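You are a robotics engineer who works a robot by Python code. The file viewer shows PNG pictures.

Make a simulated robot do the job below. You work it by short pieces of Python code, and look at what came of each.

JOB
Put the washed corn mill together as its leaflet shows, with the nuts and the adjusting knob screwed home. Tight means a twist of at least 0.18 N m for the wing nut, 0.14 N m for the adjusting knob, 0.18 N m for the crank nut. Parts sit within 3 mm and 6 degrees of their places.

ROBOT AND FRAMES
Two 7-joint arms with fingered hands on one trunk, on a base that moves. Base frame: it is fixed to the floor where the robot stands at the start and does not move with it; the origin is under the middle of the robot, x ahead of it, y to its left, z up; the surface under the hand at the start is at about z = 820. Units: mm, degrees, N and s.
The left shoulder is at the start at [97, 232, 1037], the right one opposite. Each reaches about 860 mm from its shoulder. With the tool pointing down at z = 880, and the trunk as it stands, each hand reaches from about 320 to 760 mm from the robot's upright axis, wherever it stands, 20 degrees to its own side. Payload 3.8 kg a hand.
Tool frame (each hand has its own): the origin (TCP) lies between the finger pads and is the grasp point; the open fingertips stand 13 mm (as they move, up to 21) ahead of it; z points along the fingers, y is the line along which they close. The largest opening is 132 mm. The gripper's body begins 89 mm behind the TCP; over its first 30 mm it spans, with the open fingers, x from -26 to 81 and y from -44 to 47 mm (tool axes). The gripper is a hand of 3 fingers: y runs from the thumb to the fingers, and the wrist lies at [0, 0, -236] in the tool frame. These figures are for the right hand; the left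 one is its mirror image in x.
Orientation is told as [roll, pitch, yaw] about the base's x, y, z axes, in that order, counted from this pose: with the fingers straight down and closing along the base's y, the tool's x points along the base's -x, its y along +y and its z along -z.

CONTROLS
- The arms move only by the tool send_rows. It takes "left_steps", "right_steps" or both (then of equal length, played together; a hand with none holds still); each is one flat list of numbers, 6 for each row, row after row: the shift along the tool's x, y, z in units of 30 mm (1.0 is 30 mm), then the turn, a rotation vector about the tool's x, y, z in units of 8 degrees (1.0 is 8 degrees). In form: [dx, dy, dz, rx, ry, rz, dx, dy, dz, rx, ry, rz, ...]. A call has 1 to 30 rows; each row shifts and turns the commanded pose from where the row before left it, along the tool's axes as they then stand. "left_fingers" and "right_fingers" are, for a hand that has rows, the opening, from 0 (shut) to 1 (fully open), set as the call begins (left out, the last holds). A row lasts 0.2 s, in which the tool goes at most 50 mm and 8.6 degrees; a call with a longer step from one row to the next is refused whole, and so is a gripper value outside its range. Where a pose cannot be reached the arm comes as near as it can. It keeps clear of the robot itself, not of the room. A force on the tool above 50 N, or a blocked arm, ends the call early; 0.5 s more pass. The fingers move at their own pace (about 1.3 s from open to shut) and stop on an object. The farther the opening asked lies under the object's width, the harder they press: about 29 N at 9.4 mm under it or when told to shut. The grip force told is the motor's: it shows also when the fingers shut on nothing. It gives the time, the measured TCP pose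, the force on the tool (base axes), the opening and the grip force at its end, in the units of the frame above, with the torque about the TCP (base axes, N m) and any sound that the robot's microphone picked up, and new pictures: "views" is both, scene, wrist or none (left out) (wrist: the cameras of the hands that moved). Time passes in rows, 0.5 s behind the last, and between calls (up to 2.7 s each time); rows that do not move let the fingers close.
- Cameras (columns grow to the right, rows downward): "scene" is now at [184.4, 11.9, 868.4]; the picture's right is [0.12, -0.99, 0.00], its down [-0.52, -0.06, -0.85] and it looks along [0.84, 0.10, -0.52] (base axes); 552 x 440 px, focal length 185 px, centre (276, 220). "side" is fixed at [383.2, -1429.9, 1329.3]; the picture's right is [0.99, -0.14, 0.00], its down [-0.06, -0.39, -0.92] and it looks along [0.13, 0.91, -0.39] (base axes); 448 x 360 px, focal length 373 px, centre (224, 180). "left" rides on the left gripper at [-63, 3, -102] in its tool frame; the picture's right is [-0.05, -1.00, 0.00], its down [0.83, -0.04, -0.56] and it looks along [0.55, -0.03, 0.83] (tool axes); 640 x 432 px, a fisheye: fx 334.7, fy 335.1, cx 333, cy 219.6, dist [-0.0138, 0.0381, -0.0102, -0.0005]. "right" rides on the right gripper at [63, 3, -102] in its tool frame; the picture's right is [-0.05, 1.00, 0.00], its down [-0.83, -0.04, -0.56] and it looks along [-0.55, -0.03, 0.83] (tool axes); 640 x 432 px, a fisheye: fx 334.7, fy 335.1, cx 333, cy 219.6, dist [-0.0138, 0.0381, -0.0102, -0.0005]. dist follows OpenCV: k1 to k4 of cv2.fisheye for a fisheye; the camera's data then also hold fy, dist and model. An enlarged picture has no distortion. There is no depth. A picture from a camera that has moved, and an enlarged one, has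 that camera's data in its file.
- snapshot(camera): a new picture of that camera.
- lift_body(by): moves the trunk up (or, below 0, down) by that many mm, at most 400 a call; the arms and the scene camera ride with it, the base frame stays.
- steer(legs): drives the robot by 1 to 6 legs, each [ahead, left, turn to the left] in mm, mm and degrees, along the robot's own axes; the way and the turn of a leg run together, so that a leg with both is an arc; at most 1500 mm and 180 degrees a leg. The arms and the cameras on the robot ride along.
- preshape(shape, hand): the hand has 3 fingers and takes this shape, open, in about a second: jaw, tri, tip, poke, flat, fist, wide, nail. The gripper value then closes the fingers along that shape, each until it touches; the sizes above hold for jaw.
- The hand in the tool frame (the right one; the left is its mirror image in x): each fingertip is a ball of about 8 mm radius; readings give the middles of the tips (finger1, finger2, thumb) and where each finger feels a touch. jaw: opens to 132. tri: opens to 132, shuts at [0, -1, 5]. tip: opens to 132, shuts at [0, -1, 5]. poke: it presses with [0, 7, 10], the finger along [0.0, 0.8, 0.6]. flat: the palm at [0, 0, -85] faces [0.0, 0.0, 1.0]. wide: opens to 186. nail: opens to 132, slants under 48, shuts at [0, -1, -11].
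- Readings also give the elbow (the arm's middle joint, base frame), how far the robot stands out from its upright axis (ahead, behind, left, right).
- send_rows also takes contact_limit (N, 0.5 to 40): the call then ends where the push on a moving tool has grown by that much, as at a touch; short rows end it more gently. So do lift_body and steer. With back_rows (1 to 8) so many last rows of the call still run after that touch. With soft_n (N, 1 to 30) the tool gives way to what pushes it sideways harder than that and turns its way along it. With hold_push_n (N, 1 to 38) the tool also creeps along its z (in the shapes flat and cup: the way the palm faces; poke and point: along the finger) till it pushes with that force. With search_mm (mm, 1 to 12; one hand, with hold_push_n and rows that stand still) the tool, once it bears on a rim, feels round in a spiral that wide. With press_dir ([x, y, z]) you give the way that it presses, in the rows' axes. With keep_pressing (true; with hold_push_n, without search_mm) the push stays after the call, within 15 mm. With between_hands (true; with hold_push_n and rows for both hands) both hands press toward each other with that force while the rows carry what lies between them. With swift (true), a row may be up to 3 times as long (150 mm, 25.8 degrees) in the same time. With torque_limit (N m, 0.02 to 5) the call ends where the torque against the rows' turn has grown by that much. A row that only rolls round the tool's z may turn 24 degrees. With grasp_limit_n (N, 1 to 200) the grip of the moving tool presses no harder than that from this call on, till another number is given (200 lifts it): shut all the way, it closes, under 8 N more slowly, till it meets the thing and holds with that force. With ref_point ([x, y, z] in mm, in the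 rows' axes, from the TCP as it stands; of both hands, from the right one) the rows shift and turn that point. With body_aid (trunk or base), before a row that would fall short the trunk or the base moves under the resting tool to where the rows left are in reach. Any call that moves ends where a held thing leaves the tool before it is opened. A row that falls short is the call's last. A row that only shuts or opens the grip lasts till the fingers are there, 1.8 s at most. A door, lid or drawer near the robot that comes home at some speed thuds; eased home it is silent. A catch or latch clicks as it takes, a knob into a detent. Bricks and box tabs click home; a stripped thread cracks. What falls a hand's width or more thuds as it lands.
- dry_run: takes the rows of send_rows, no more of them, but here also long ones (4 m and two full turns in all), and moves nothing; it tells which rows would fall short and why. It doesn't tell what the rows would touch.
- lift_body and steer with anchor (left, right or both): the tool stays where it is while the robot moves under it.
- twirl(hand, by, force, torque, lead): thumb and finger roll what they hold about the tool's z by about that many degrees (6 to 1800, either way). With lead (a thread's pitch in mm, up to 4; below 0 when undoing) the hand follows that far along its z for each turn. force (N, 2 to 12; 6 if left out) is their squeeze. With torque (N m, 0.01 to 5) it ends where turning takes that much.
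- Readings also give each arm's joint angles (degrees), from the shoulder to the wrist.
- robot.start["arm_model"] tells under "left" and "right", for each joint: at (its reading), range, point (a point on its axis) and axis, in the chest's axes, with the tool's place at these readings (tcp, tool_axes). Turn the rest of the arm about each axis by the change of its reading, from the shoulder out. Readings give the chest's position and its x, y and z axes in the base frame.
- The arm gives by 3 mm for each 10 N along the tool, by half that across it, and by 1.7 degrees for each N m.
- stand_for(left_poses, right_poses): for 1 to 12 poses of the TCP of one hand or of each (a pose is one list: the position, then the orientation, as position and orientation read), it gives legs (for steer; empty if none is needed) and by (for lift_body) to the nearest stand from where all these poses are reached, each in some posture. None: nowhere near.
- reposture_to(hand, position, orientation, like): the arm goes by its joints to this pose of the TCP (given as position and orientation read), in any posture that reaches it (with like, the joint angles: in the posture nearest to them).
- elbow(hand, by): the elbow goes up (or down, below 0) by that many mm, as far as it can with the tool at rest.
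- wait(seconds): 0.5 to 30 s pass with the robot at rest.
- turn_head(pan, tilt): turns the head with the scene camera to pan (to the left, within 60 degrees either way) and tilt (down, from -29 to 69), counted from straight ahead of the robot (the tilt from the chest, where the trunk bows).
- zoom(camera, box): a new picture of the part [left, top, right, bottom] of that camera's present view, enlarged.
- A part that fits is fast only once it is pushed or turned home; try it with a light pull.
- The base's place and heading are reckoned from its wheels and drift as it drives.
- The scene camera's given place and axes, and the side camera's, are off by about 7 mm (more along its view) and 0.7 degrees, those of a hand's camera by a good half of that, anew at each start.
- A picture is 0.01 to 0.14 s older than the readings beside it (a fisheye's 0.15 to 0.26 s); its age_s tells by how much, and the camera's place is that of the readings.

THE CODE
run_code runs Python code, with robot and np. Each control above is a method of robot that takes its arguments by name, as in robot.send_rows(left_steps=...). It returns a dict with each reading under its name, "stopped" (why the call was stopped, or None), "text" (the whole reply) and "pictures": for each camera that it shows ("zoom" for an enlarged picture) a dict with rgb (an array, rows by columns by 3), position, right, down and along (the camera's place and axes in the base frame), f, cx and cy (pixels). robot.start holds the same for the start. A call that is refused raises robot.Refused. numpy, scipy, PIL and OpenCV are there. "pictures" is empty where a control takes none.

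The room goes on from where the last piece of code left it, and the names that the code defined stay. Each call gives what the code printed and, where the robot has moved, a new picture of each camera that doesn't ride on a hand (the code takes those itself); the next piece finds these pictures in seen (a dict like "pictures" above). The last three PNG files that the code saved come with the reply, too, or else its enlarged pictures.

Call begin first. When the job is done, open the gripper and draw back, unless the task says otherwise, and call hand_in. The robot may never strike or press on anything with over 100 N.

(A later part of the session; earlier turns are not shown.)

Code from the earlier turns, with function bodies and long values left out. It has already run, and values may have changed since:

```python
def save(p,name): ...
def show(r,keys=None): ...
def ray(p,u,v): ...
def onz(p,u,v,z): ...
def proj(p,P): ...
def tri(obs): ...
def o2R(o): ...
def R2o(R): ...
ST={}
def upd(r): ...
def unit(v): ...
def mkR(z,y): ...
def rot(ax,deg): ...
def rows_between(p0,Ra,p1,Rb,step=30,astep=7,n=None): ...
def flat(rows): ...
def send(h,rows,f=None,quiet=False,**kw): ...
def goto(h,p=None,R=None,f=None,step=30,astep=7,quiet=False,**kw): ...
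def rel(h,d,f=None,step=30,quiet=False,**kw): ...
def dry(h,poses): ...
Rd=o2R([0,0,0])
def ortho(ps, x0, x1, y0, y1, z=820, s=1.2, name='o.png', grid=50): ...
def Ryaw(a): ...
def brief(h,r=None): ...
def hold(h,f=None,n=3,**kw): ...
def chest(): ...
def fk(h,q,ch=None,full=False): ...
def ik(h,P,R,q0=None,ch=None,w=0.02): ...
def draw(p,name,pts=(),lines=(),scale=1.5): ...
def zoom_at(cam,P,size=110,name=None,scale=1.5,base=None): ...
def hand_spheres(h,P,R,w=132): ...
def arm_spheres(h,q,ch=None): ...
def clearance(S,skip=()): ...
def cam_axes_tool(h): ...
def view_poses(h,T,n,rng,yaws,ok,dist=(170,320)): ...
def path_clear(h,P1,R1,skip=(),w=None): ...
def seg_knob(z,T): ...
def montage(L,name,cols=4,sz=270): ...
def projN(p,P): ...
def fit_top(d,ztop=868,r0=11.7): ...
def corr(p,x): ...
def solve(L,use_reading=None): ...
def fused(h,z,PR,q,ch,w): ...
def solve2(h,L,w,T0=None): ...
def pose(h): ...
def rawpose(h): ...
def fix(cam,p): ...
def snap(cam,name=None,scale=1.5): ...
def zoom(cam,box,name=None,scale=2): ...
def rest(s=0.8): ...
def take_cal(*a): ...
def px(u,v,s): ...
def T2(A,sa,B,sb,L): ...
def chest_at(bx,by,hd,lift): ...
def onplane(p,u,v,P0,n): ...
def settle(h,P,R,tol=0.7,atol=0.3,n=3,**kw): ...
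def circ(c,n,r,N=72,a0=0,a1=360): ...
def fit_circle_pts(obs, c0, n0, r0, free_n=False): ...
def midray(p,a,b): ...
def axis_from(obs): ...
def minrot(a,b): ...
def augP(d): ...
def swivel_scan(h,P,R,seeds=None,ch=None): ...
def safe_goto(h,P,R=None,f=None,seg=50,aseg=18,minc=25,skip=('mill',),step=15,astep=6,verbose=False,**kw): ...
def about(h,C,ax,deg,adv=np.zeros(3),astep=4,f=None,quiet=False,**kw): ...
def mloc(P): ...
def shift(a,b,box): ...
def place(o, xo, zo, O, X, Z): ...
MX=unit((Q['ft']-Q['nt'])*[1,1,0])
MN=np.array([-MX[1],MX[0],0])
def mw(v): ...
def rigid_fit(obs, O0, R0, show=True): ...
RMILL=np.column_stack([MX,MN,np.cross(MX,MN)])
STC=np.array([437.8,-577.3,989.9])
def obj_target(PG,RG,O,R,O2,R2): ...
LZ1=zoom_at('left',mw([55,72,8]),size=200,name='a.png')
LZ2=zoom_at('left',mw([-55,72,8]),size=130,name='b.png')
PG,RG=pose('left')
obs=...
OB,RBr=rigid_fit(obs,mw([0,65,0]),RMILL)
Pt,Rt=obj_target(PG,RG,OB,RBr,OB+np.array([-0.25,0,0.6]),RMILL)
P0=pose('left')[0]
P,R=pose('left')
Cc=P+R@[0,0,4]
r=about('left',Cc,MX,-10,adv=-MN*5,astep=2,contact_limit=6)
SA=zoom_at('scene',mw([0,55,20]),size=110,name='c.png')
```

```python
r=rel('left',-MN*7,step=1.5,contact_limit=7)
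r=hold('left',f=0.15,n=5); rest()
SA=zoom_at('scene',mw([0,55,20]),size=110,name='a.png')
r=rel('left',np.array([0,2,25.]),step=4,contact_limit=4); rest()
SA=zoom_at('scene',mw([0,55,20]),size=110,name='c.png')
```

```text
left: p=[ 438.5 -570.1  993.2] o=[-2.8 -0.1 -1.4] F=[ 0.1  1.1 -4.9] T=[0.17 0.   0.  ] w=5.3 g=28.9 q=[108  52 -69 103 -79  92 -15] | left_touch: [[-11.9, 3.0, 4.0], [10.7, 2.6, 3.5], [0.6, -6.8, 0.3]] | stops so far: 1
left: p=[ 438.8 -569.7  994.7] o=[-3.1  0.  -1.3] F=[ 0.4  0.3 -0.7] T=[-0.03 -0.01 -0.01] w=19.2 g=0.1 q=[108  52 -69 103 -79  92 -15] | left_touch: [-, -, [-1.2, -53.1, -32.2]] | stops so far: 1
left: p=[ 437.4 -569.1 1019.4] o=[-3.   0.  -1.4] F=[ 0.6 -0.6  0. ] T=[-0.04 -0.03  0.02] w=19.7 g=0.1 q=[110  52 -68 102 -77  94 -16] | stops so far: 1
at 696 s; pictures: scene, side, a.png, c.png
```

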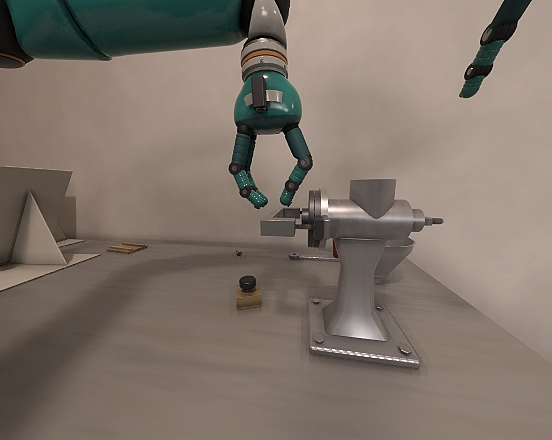

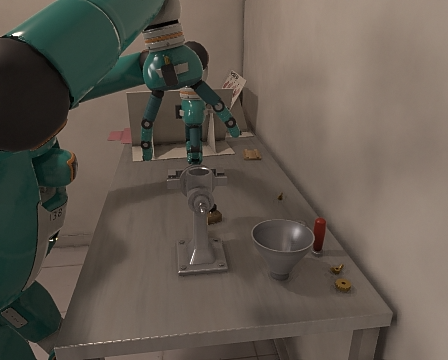

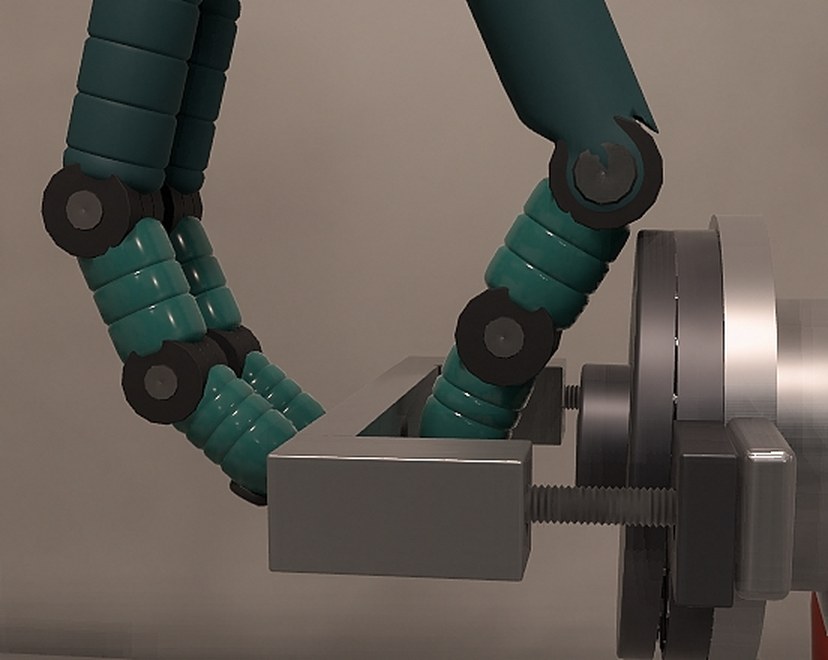

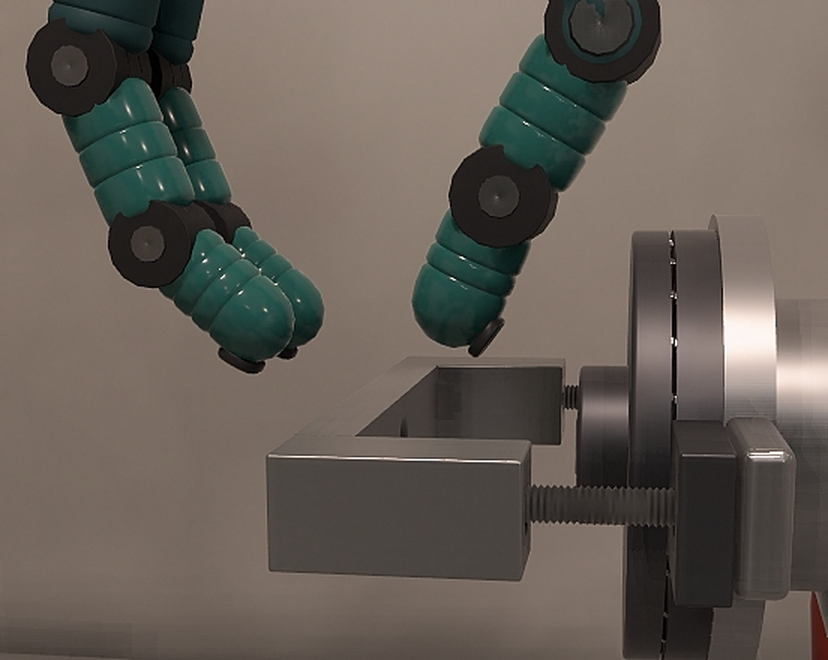

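```python
r=rel('left',[0,10,15],step=10)
r=rel('left',[0,50,0],step=20)
RV=mkR(-MN,[0,0,-1])
r=safe_goto('left',mw([0,125,0]),RV,f=0.0,grasp_limit_n=10)
r=goto('left',mw([0,95,0]),RV,step=10); settle('left',mw([0,95,0]),RV); rest()
SA=zoom_at('scene',mw([0,70,0]),size=110,name='c.png')
```

```text
left: p=[ 437.8 -558.  1034.4] o=[-3.   0.  -1.4] F=[ 0.2  0.2 -0.3] T=[ 0.01 -0.01  0.01] w=19.7 g=0.1 q=[111  54 -67 102 -76  95 -17] | stops so far: 1
left: p=[ 438.1 -508.3 1034.7] o=[-3.2 -0.1 -1.3] F=[ 0.7 -0.4  0.5] T=[-0.03  0.02 -0.02] w=19.7 g=0.1 q=[110  62 -67 106 -74  95 -21] | stops so far: 1
left: p=[ 437.7 -510.5  990.1] o=[-89.9   0.3   1.1] F=[-1.   0.2  0.1] T=[0.   0.01 0.01] w=0.0 g=10.1 q=[ 43  66 -30 101 -22  54 -91] | stops so far: 1
   elbow [170.7, -128.9, 1008.8] (103.9, 'leaf')
left: p=[ 436.9 -542.8  990.6] o=[-90.3  -0.3   1. ] F=[ 0.7  0.2 -0.7] T=[0.01 0.   0.01] w=0.0 g=10.1 q=[ 45  64 -33 103 -23  50 -91] | stops so far: 1
err [-1.11 -0.3   0.05] [-0.01 -0.1  -0.22]
at 706 s; pictures: scene, side, c.png
```

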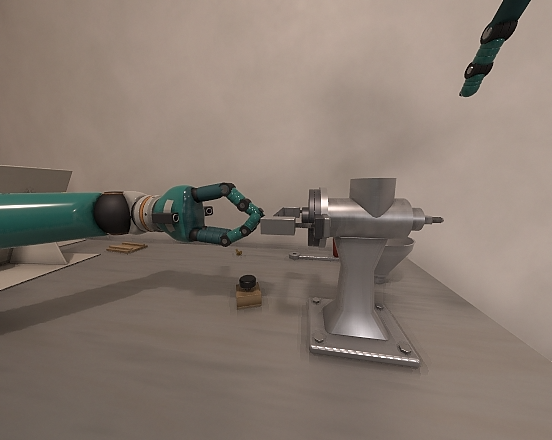

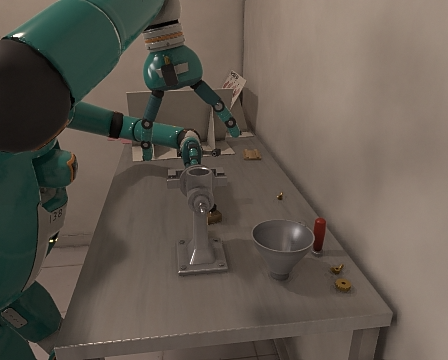

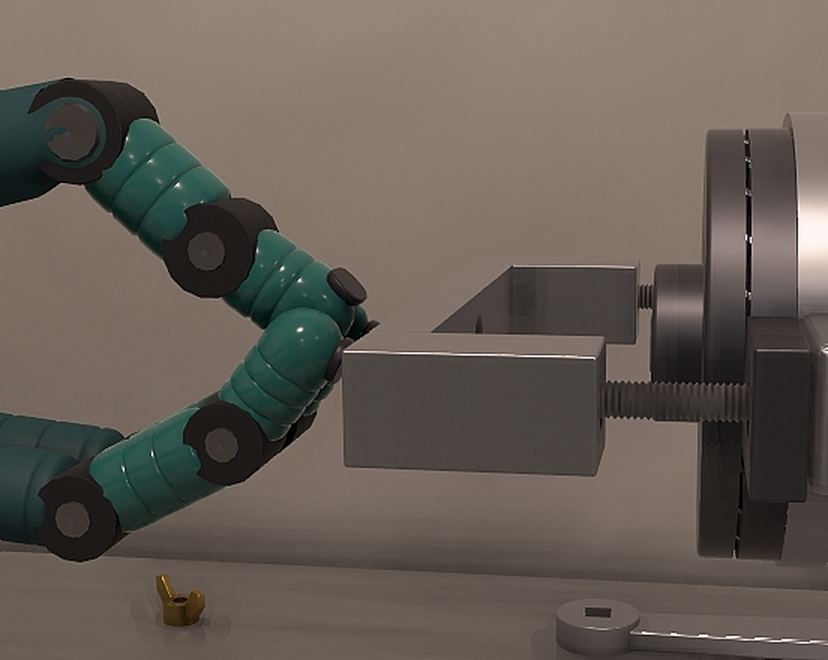

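```python
r=rel('left',-MN*42,step=2.5,contact_limit=7); rest()
print(r['stopped'], mloc(pose('left')[0]))
SA=zoom_at('scene',mw([0,40,0]),size=110,name='c.png')
```

```text
left: p=[ 439.4 -575.5  991.8] o=[-90.    0.    0.6] F=[-0.8  3.7  0. ] T=[-0.02 -0.01 -0.01] w=0.0 g=10.0 q=[ 49  61 -36 104 -26  46 -88] | stops so far: 1 | stopped in row 17 (left hand): the force on the tool changed by as much as was asked; the commanded pose now lies on the row's line, as far along as the tool got
stopped in row 17 (left hand): the force on the tool changed by as much as was asked; the commanded pose now lies on the row's line, as far along as the tool got [ 0.2 60.5  1. ]
at 711 s; pictures: scene, side, c.png
```

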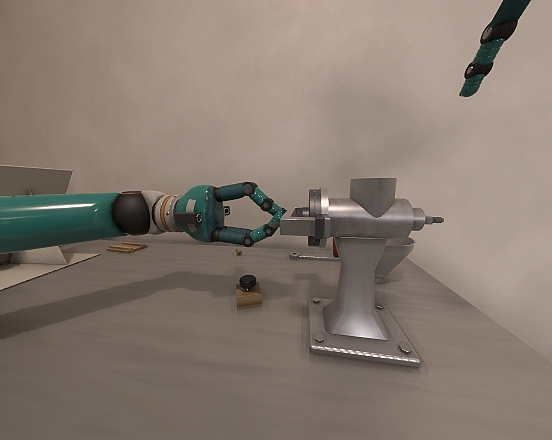

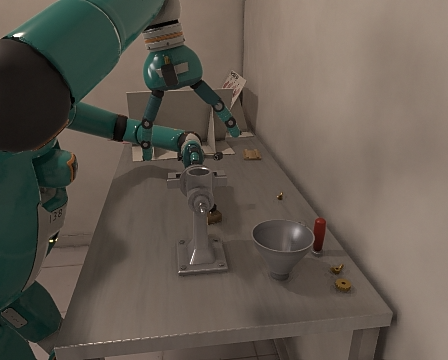

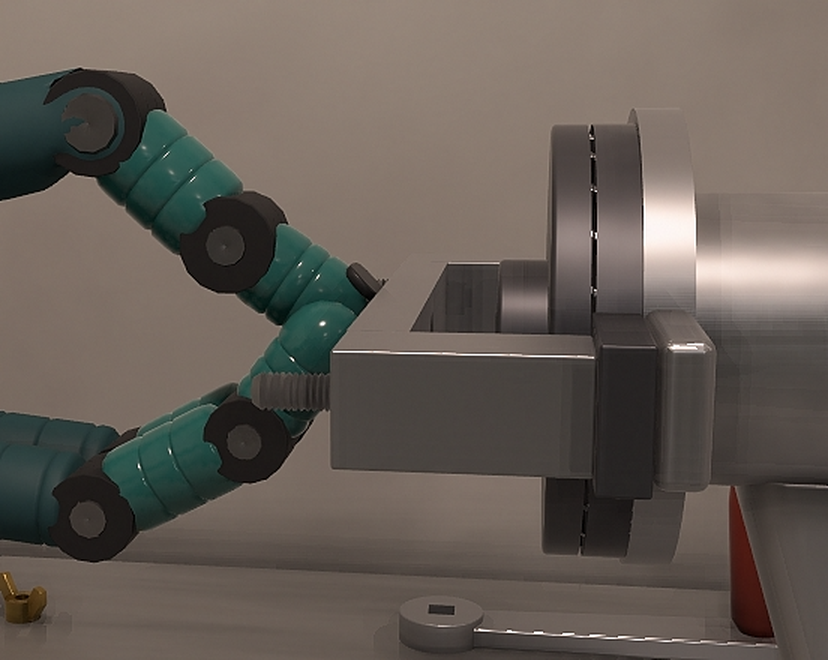

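```python
r=rel('left',MN*60,step=15,f=0.5); rest()
LB=zoom_at('left',mw([0,46,0]),size=330,name='a.png')
SW=zoom_at('scene',np.array([706,-410,828.]),size=30,name='b.png')
for tilt in [0,15,25]:
    for yaw in [0,-45,45,90,-90]:
        R=rot([0,0,1],18)@rot([0,1,0],-tilt)@rot([0,0,1],-18)@Ryaw(yaw)
        q=ik('left',np.array([706,-410,826.]),R)
        print(tilt,yaw,q)
```

```text
left: p=[ 436.2 -515.7  990.1] o=[-90.1  -0.1   1. ] F=[0.2 0.3 0.4] T=[0.   0.03 0.  ] w=65.2 g=0.1 q=[ 43  65 -30 101 -22  54 -91] | stops so far: 1
0 0 (array([ 99.23,  24.56, -73.99,  10.94, -90.62,  75.43, -83.36]), np.float64(25.948159588676003))
0 -45 (array([  99.33,   24.58,  -75.13,   10.91,  -89.48,   75.31, -128.38]), np.float64(25.955578817218868))
0 45 (array([ 99.07,  24.49, -72.08,  10.91, -92.5 ,  75.62, -38.38]), np.float64(25.954230339855954))
0 90 (array([100.49,  24.75, -88.35,  10.93, -76.39,  73.99,   6.46]), np.float64(25.96641857798839))
0 -90 (array([  99.29,   25.4 ,  -76.76,   12.75,  -88.28,   75.11, -172.  ]), np.float64(26.039172694618742))
15 0 (array([ 98.08,  33.54, -81.94,  33.82, -94.23,  67.64, -66.79]), np.float64(0.0019583049208750838))
15 -45 (array([  98.34,   33.58,  -82.91,   33.81,  -93.36,   67.35, -111.78]), np.float64(0.0025099181333690427))
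15 45 (array([ 97.76,  33.49, -80.72,  33.8 , -95.33,  68.  , -21.83]), np.float64(0.0017495049131745519))
15 90 (array([ 98.52,  33.58, -83.56,  33.78, -92.76,  67.16,  23.23]), np.float64(0.0013099905762609966))
15 -90 (array([  98.93,   33.63,  -85.08,   33.8 ,  -91.38,   66.7 , -156.76]), np.float64(0.007160596432400941))
25 0 (array([  94.38,   41.63,  -79.56,   55.06, -110.78,   63.15,  -49.36]), np.float64(0.003750861273827492))
25 -45 (array([  95.51,   41.81,  -82.22,   55.07, -108.88,   62.02,  -93.91]), np.float64(0.000952839471111873))
25 45 (array([  92.75,   41.27,  -75.68,   55.03, -113.55,   64.78,   -5.1 ]), np.float64(0.0044037923551592))
25 90 (array([  92.48,   41.2 ,  -75.03,   55.01, -114.01,   65.04,   39.76]), np.float64(0.0018420588532672103))
25 -90 (array([  98.11,   42.01,  -88.29,   55.07, -104.52,   59.41, -138.01]), np.float64(0.0015075615608056952))
at 713 s; pictures: scene, side, a.png, b.png
```

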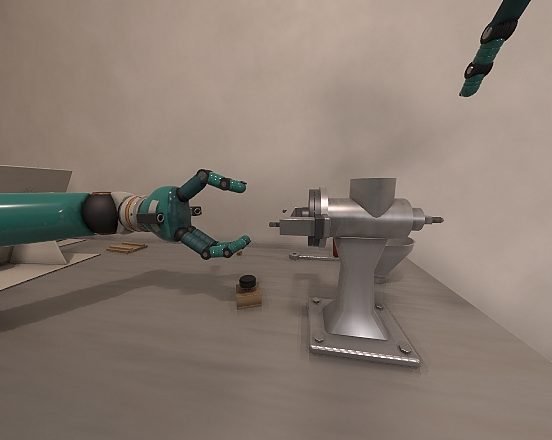

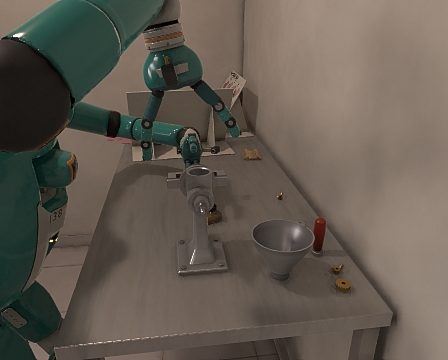

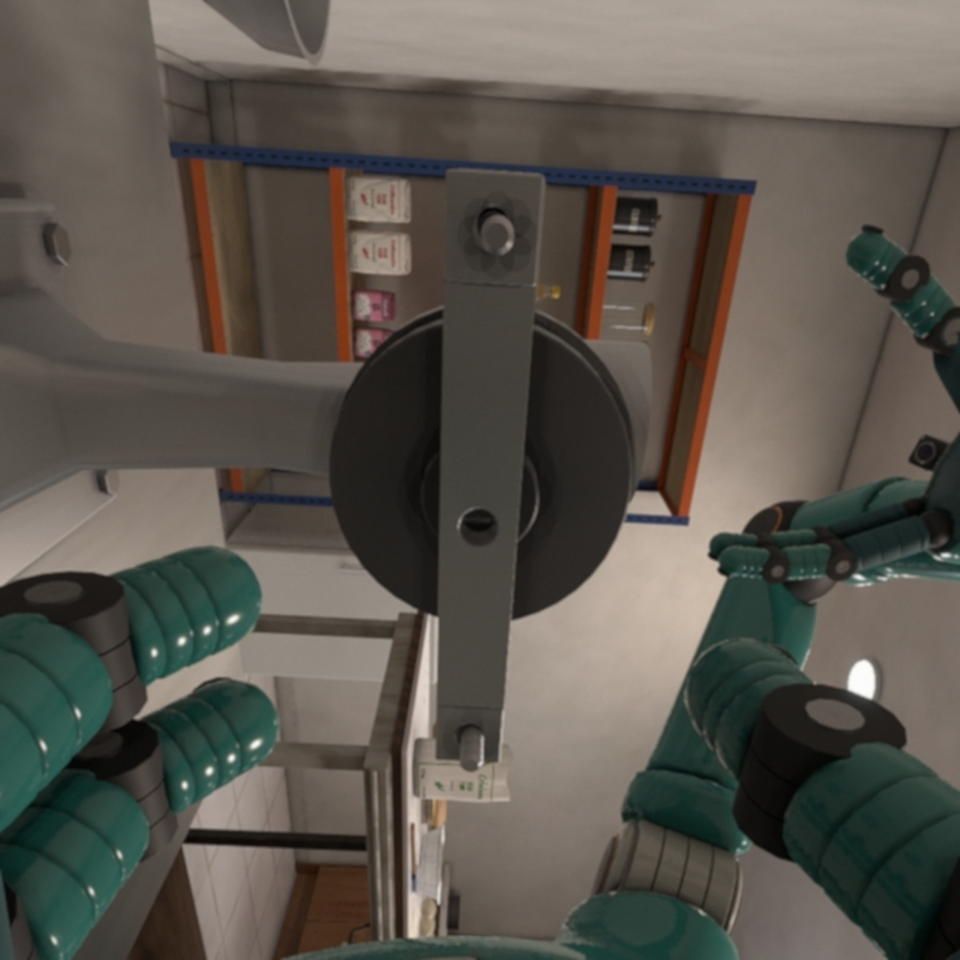

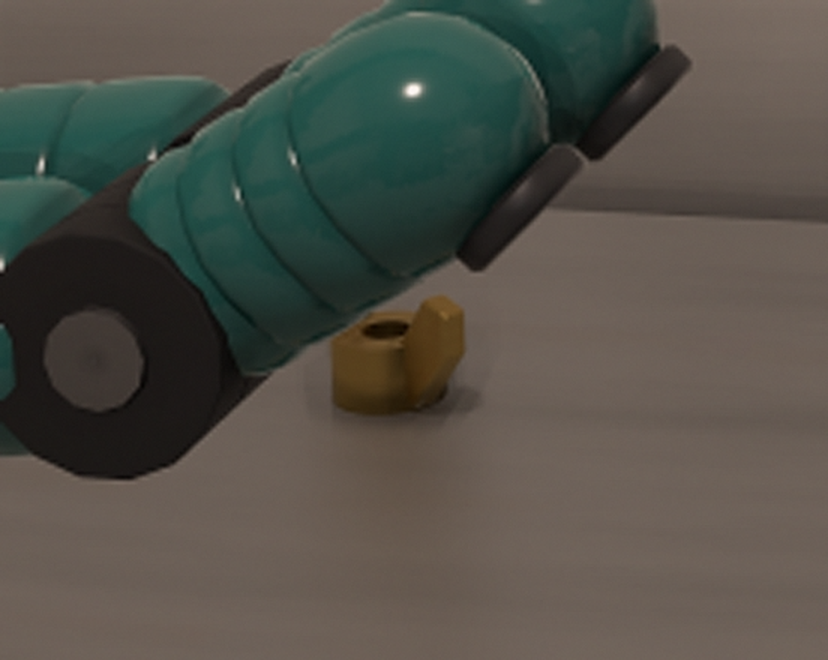

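```python
print(ST['r'].get('chest') if isinstance(ST,dict) and 'r' in ST else ST.keys())
W1=np.array([706,-410,826.]); W2=np.array([729,-786,826.])
for (bx,by,hd) in [(-16.8,-639.6,0),(-16.8,-639.6,-15),(-16.8,-639.6,-25)]:
  for lift in [103,50,0,-50,-100,-150]:
    ch=chest_at(bx,by,hd,lift)
    q,e=ik('left',W1,Ryaw(0),ch=ch); q2,e2=ik('left',W1+[0,0,60],Ryaw(0),ch=ch)
    print(hd,lift,q.round(0),round(e,1),round(e2,1))
print(robot.stand_for(left_poses=[[706,-410,826,0,0,0],[706,-410,880,0,0,0]])['text'])
print(robot.stand_for(right_poses=[[729,-786,826,0,0,0],[729,-786,880,0,0,0]])['text'])
print(robot.stand_for(left_poses=[[729,-786,826,0,0,0],[729,-786,880,0,0,0]])['text'])
```

```text
dict_keys(['stopped', 'text', 'clock', 'left_position', 'left_orientation', 'left_force', 'left_mean force', 'left_ft_torque', 'left_gripper_width', 'left_grip_force', 'left_shape', 'left_fingertips', 'left_joint angles', 'left_elbow', 'right_position', 'right_orientation', 'right_force', 'right_mean force', 'right_ft_torque', 'right_gripper_width', 'right_grip_force', 'right_shape', 'right_fingertips', 'right_joint angles', 'right_elbow', 'trunk travel left (down, up)', 'robot x, y, heading', 'stands out', 'chest position', 'chest axes', 'head pan, tilt', "right joints allow a turn about the tool's z of", "left joints allow a turn about the tool's z of", 'cut short', 'left_touch', 'stopped in row 5 (left hand)', 'stopped in row 18 (left hand)', 'right_touch', 'stopped in row 16 (left hand)', 'heard', 'stopped in row 11 (right hand)', 'stopped in row 7 (left hand)', 'stopped in row 10 (left hand)', 'stopped in row 9 (left hand)', 'stopped in row 11 (left hand)', 'stops so far', 'stopped in leg 1', 'stopped in row 17 (left hand)'])
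0 103 [ 97.  24. -75.  11. -90.  74. -84.] 31.9 29.0
0 50 [109.  28. -76.  11. -88.  84. -84.] 15.3 15.6
0 0 [121.  31. -74.  11. -91.  92. -84.] 2.9 6.2
0 -50 [132.  45. -80.  32. -84.  96. -73.] 0.0 0.1
0 -100 [147.  51. -88.  41. -79. 100. -68.] 0.0 0.0
0 -150 [158.  54. -84.  44. -82. 107. -66.] 0.0 0.0
-15 103 [ 91.  47. -81.  26. -80.  80. -78.] 0.0 0.0
-15 50 [ 96.  61. -67.  48. -91.  88. -67.] 0.0 0.0
-15 0 [106.  70. -65.  58. -90.  94. -63.] 0.0 0.0
-15 -50 [125.  78. -78.  64. -82.  95. -60.] 0.0 0.0
-15 -100 [139.  83. -79.  67. -82. 102. -58.] 0.0 0.0
-15 -150 [  3. 143.  47.  54. -57.  96. -68.] 0.0 0.0
-25 103 [ 79.  70. -71.  52. -84.  79. -66.] 0.0 0.0
-25 50 [ 87.  81. -66.  63. -85.  85. -62.] 0.0 0.0
-25 0 [ 95.  89. -62.  70. -84.  91. -59.] 0.0 0.0
-25 -50 [107.  95. -60.  74. -83.  97. -58.] 0.0 0.0
-25 -100 [ 15. 132.  17.  68. -52.  85. -68.] 0.0 0.0
-25 -150 [ 37. 133.   9.  68. -54.  93. -67.] 0.0 0.0
legs: [[150.0, 75.0, 0.0], [0.0, 0.0, -15.0]]
by: 0.0
legs: [[150.0, 75.0, 0.0], [0.0, 0.0, 15.0]]
by: 0.0
legs: [[300.0, -600.0, 0.0]]
by: 0.0
at 713 s; pictures: scene, side
```

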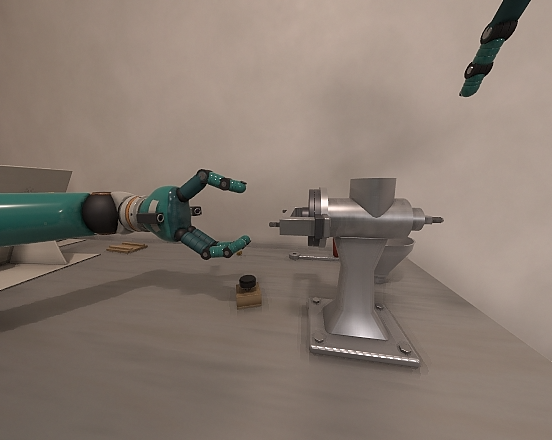

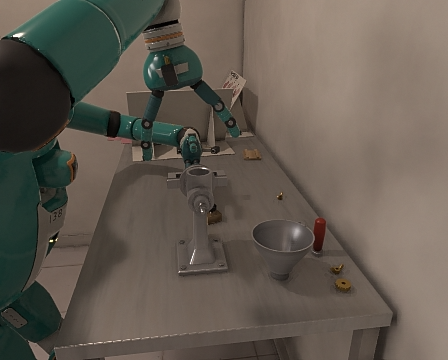

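```python
print(ST['stands out'], ST['robot x, y, heading'], ST['trunk travel left (down, up)'])
r=safe_goto('left',np.array([470,-400,1000.]),Rd,f=0.4)
r=robot.steer(legs=[[0,60,0],[0,0,-15]]); upd(r); print(r['stopped'],r['robot x, y, heading']); brief('left'); print(r['left_elbow'])
```

```text
[541.0, 280.0, 581.0, 516.0] [-16.7, -639.6, 0.2] [-433.0, 48.0]
left: p=[ 470.2 -398.3 1001.1] o=[0.2 0.1 0.1] F=[-1.2 -0.5  0.1] T=[ 0.01  0.   -0.01] w=52.4 g=0.0 q=[ 99  72 -62 103 -81  98 -35] | stops so far: 1
   elbow [274.0, -177.1, 1191.9] (192.3, 'leaf2')
None [-19.1, -574.7, -14.6]
left: p=[ 514.8 -470.   999.4] o=[  0.1   0.  -14.7] F=[-0.4 -0.1 -0.3] T=[ 0.02 -0.01 -0.03] w=52.4 g=0.0 q=[ 99  72 -62 103 -81  98 -35] | stops so far: 1
[383.8, -207.2, 1194.3]
at 720 s; pictures: scene, side
```

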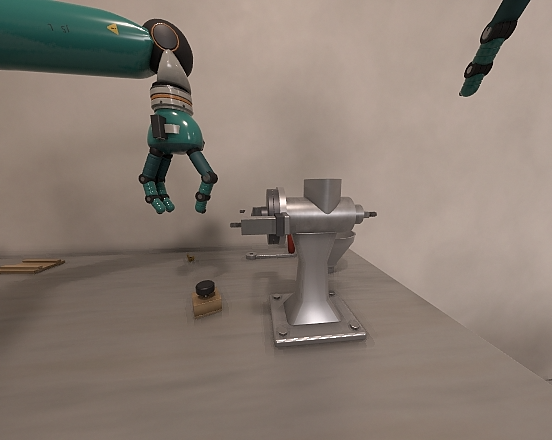

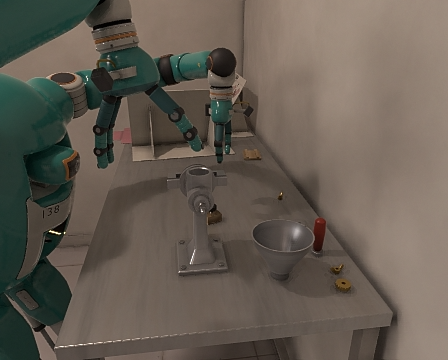

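```python
r=safe_goto('left',np.array([680,-420,890.]),Ryaw(70),f=0.4,minc=15,verbose=True); rest()
LA=snap('left','a.png')
LZ=zoom_at('left',np.array([706,-410,828.]),size=110,name='b.png')
SW=zoom_at('scene',np.array([706,-410,828.]),size=30,name='c.png')
```

```text
[ 97.  70. -64.  96. -83.  96. -25.] [385.7, -210.6, 1182.2] (196.4, 'mill') 0.5
[ 96.  68. -65.  88. -86.  94. -14.] [393.6, -219.0, 1168.9] (189.6, 'mill') 1.1
[ 95.  65. -67.  79. -88.  92.  -4.] [396.8, -235.0, 1159.4] (182.2, 'wall') 0.3
[ 94.  61. -68.  68. -90.  90.   6.] [410.8, -249.2, 1147.0] (155.8, 'wall') 1.3
[ 94.  55. -68.  54. -91.  89.  14.] [415.2, -278.9, 1135.3] (128.4, 'wall') 1.2
left: p=[ 678.1 -420.6  889.4] o=[ 0.2  0.3 69.9] F=[0.3 0.2 0.5] T=[ 0.01 -0.01 -0.01] w=52.4 g=0.1 q=[ 94  55 -68  54 -91  89  14] | stops so far: 1
   elbow [415.2, -278.9, 1135.3] (128.4, 'wall')
at 726 s; pictures: scene, side, a.png, b.png, c.png
```

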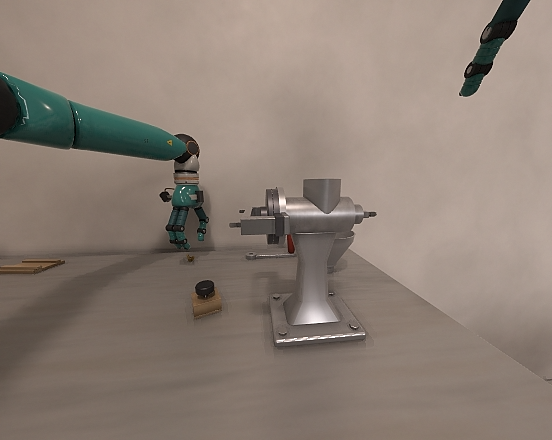

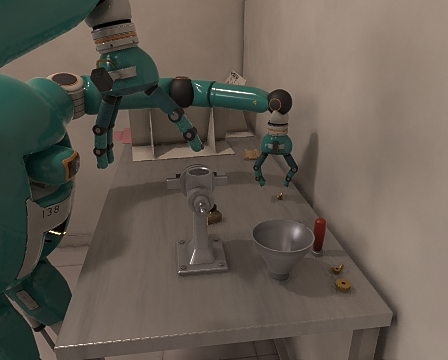

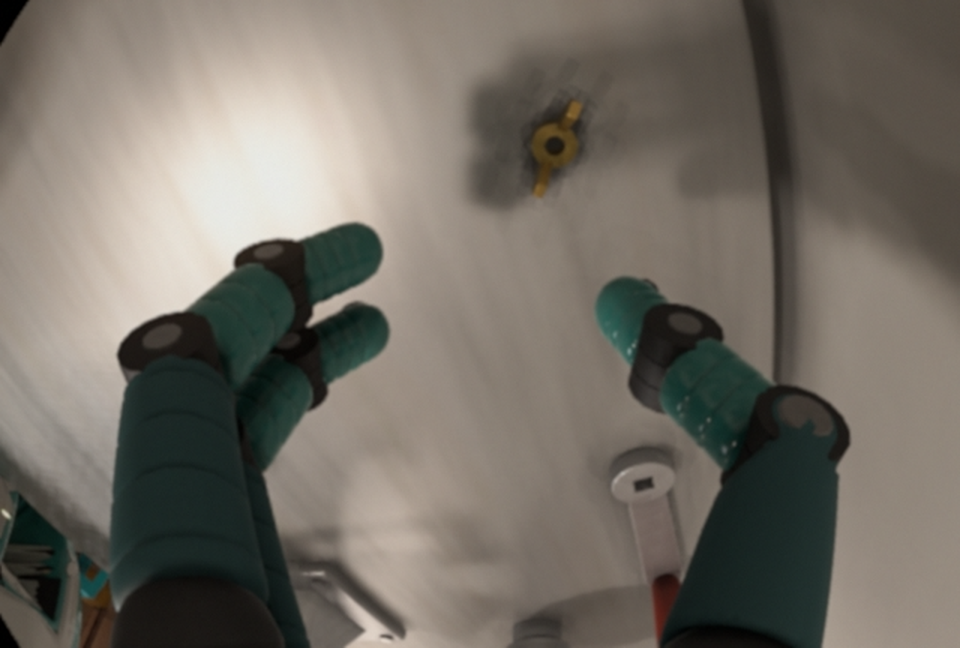

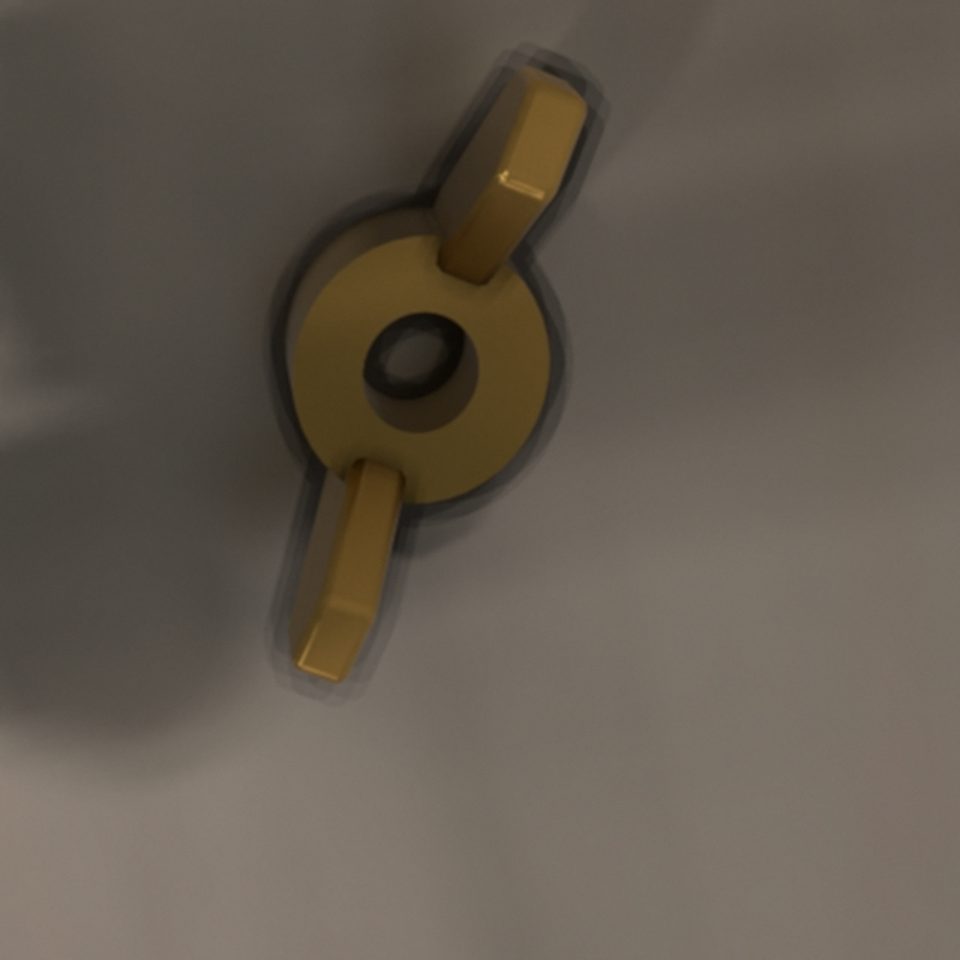

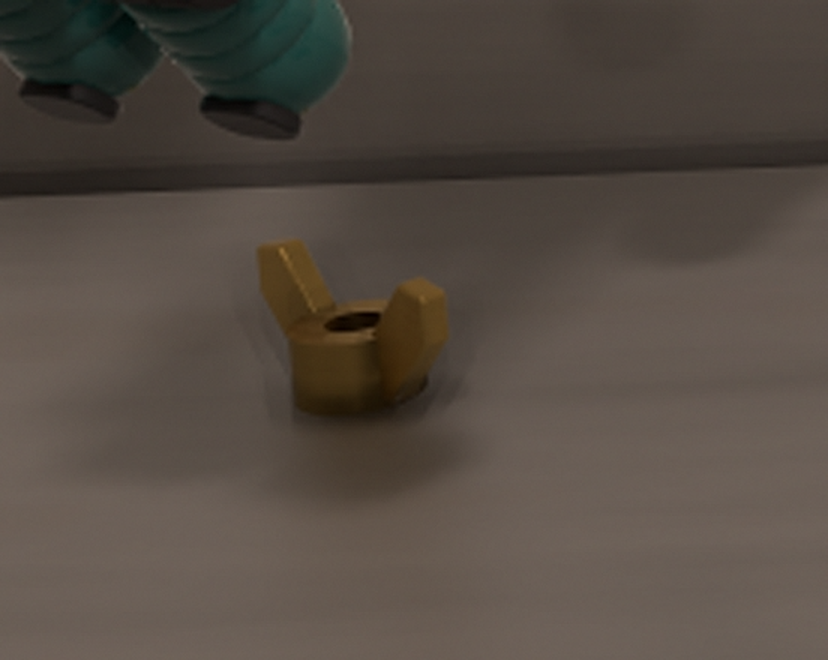

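```python
T2(LZ,1.5,SW,1.5,{'hole':((421,372),(357,321)),'wingfar_top':((522,186),(288,243)),'wingnear_top':((350,609),(418,281)),'wingnear_tip':((321,671),(434,303))})
for n,(u,v) in dict(c=(421,372),bl=(292,372),br=(550,372),hl=(364,372),hr=(479,372)).items():
    print(n,onz(LZ,*px(u,v,1.5),828.5))
for n,(u,v) in dict(a=(503,176),b=(544,195),c=(298,664),d=(343,681),e=(565,95)).items():
    print(n,onz(LZ,*px(u,v,1.5),835))
print(onz(SW,*px(350,414,1.5),819.7))
```

```text
hole [ 705.88 -401.71  828.64] [0.23, 0.23]
wingfar_top [ 713.   -391.77  836.42] [0.04, 0.04]
wingnear_top [ 698.63 -411.91  836.12] [0.41, 0.41]
wingnear_tip [ 695.8  -415.11  834.55] [0.08, 0.08]
c [ 705.78 -401.53  828.5 ]
bl [ 698.49 -399.32  828.5 ]
br [ 713.07 -403.73  828.5 ]
hl [ 702.56 -400.55  828.5 ]
hr [ 709.06 -402.52  828.5 ]
a [ 712.21 -391.22  835.  ]
b [ 714.15 -392.81  835.  ]
c [ 694.62 -414.21  835.  ]
d [ 696.96 -416.01  835.  ]
e [ 716.24 -388.25  835.  ]
[ 698.65 -402.96  819.7 ]
at 726 s; pictures: none, as the robot has not moved
```

```python
print(onz(LA,*px(775,300,1.5),819.7),onz(LA,*px(765,120,1.5),819.7))
r=robot.preshape(shape='nail',hand='left'); upd(r)
r=hold('left',f=0.22,n=6); print(r['left_fingertips'])
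WN=np.array([705.8,-401.6,819.7]); RW=Ryaw(53.3)
r=goto('left',WN+[0,0,45],RW,step=10)
r=goto('left',WN+[0,0,22],RW,step=5,contact_limit=4); settle('left',WN+[0,0,22],RW); rest()
P,R=pose('left'); print([ (R.T@(np.array(t)-rawpose('left')[0])).round(1) for t in ST['left_fingertips']])
LZ=zoom_at('left',WN+[0,0,10],size=220,name='b.png')
SW=zoom_at('scene',WN+[0,0,15],size=40,name='c.png')
```

```text
[ 786.18 -491.04  819.7 ] [ 785.54 -410.66  819.7 ]
left: p=[ 678.  -420.3  889.3] o=[ 0.1  0.2 69.9] F=[ 0.4 -0.8  0.7] T=[ 0.    0.01 -0.01] w=29.7 g=0.1 q=[ 94  55 -68  54 -91  88  14] | stops so far: 1
[[-12.3, 23.6, -10.6], [11.7, 23.4, -11.0], [0.0, -23.9, -12.3]]
left: p=[ 703.9 -401.8  864.6] o=[ 0.2 -0.1 53.5] F=[-0.2 -0.3  0.5] T=[ 0.01 -0.03 -0.03] w=29.7 g=0.1 q=[ 94  49 -69  38 -92  86 -13] | stops so far: 1
left: p=[ 705.6 -402.7  841.4] o=[ 0.   0.1 53.2] F=[0.4 0.1 0. ] T=[ 0.01  0.04 -0.01] w=29.7 g=0.1 q=[ 92  48 -69  36 -92  84 -14] | stops so far: 1
err [-0.47  0.69 -0.71] [-0.07  0.21 -0.08]
[array([ 86.3, 826.2, 853.5]), array([ 72.1, 806.9, 853.8]), array([117. , 787.9, 855.2])]
at 736 s; pictures: scene, side, b.png, c.png
```

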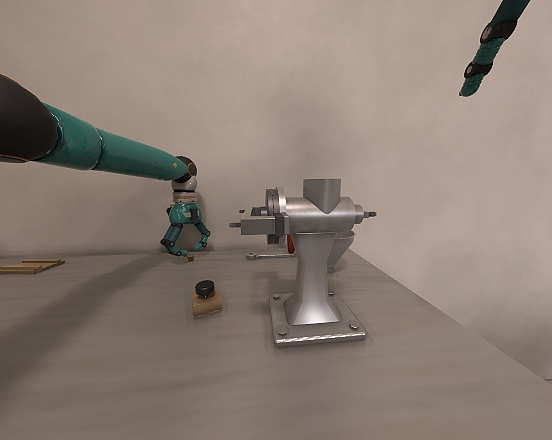

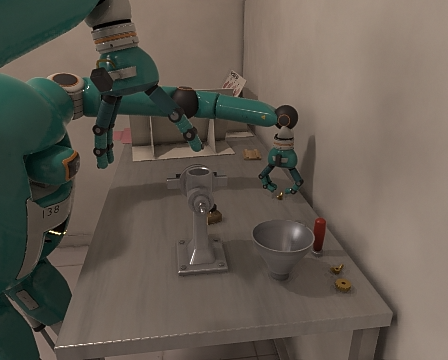

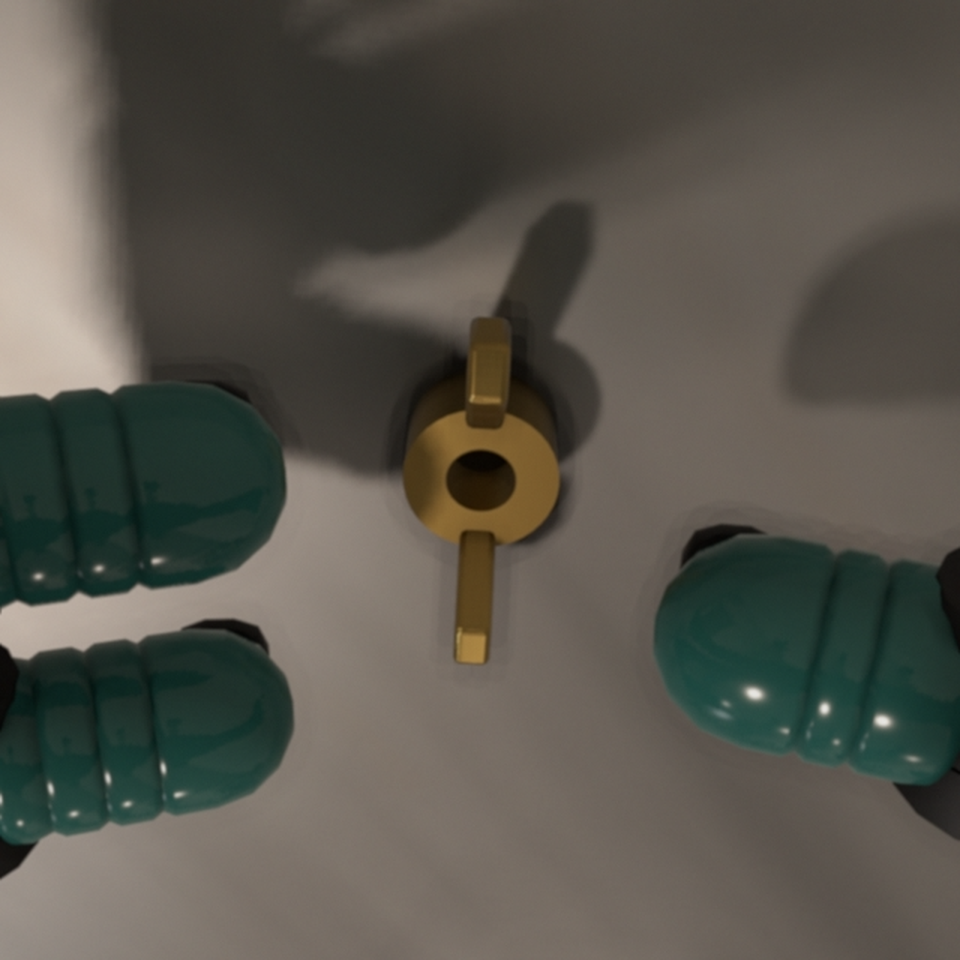

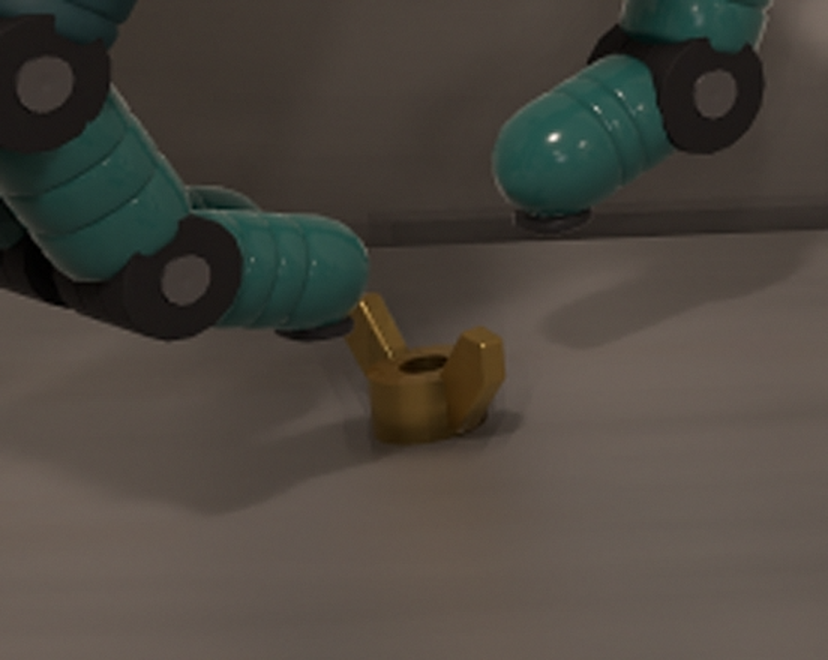

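```python
PT=WN-2.35*RW[:,1]
r=goto('left',PT+[0,0,8],RW,step=4,contact_limit=4); settle('left',PT+[0,0,8],RW,tol=0.6)
r=rel('left',[0,0,-7],step=2,contact_limit=3)
r=hold('left',n=8,hold_push_n=3); rest(); print(pose('left')[0]-PT, r['left_fingertips'])
LZ=zoom_at('left',WN+[0,0,10],size=220,name='a.png')
r=hold('left',f=0.0,n=8,hold_push_n=3,grasp_limit_n=8); rest(); print(pose('left')[0]-PT, r['left_fingertips'])
LZ=zoom_at('left',WN+[0,0,10],size=220,name='b.png')
SW=zoom_at('scene',WN+[0,0,15],size=40,name='c.png')
```

```text
left: p=[ 707.1 -404.6  827.5] o=[-0.3 -0.2 53.2] F=[-0.6 -0.4  0.1] T=[ 0.02 -0.03 -0.02] w=29.7 g=0.1 q=[ 92  46 -70  35 -92  82 -15] | stops so far: 1
err [ 0.36 -0.25  1.  ] [ 0.01 -0.2  -0.05]
left: p=[ 708.  -403.4  820.5] o=[-0.1 -0.1 53.2] F=[-0.1  0.  -0.5] T=[ 0.02 -0.02 -0.03] w=29.7 g=0.0 q=[ 91  46 -70  34 -92  82 -15] | stops so far: 1
left: p=[ 707.5 -403.6  817.5] o=[-0.1 -0.2 53.2] F=[-0.4  0.5  3.3] T=[0.02 0.05 0.01] w=27.9 g=0.0 q=[ 91  45 -70  33 -92  82 -16] | left_touch: [[-10.6, 17.7, -3.2], [12.3, 17.2, -3.9], -] | stops so far: 1
[ 0.46 -0.59 -2.08] [[-11.7, 22.1, -10.9], [12.5, 22.3, -10.9], [0.0, -23.9, -12.3]]
left: p=[ 708.2 -403.6  817.7] o=[-0.1 -0.2 53.2] F=[ 0.  -0.3  2.2] T=[ 0.02  0.02 -0.01] w=7.0 g=7.9 q=[ 91  45 -70  33 -92  82 -16] | left_touch: [[-9.4, 6.1, -9.1], [10.1, 5.7, -10.2], [-0.4, -7.1, -12.6]] | stops so far: 1
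[ 0.82 -0.7  -1.74] [[-11.7, 9.1, -10.9], [12.3, 9.8, -12.2], [-0.1, -12.4, -12.6]]
at 746 s; pictures: scene, side, a.png, b.png, c.png
```

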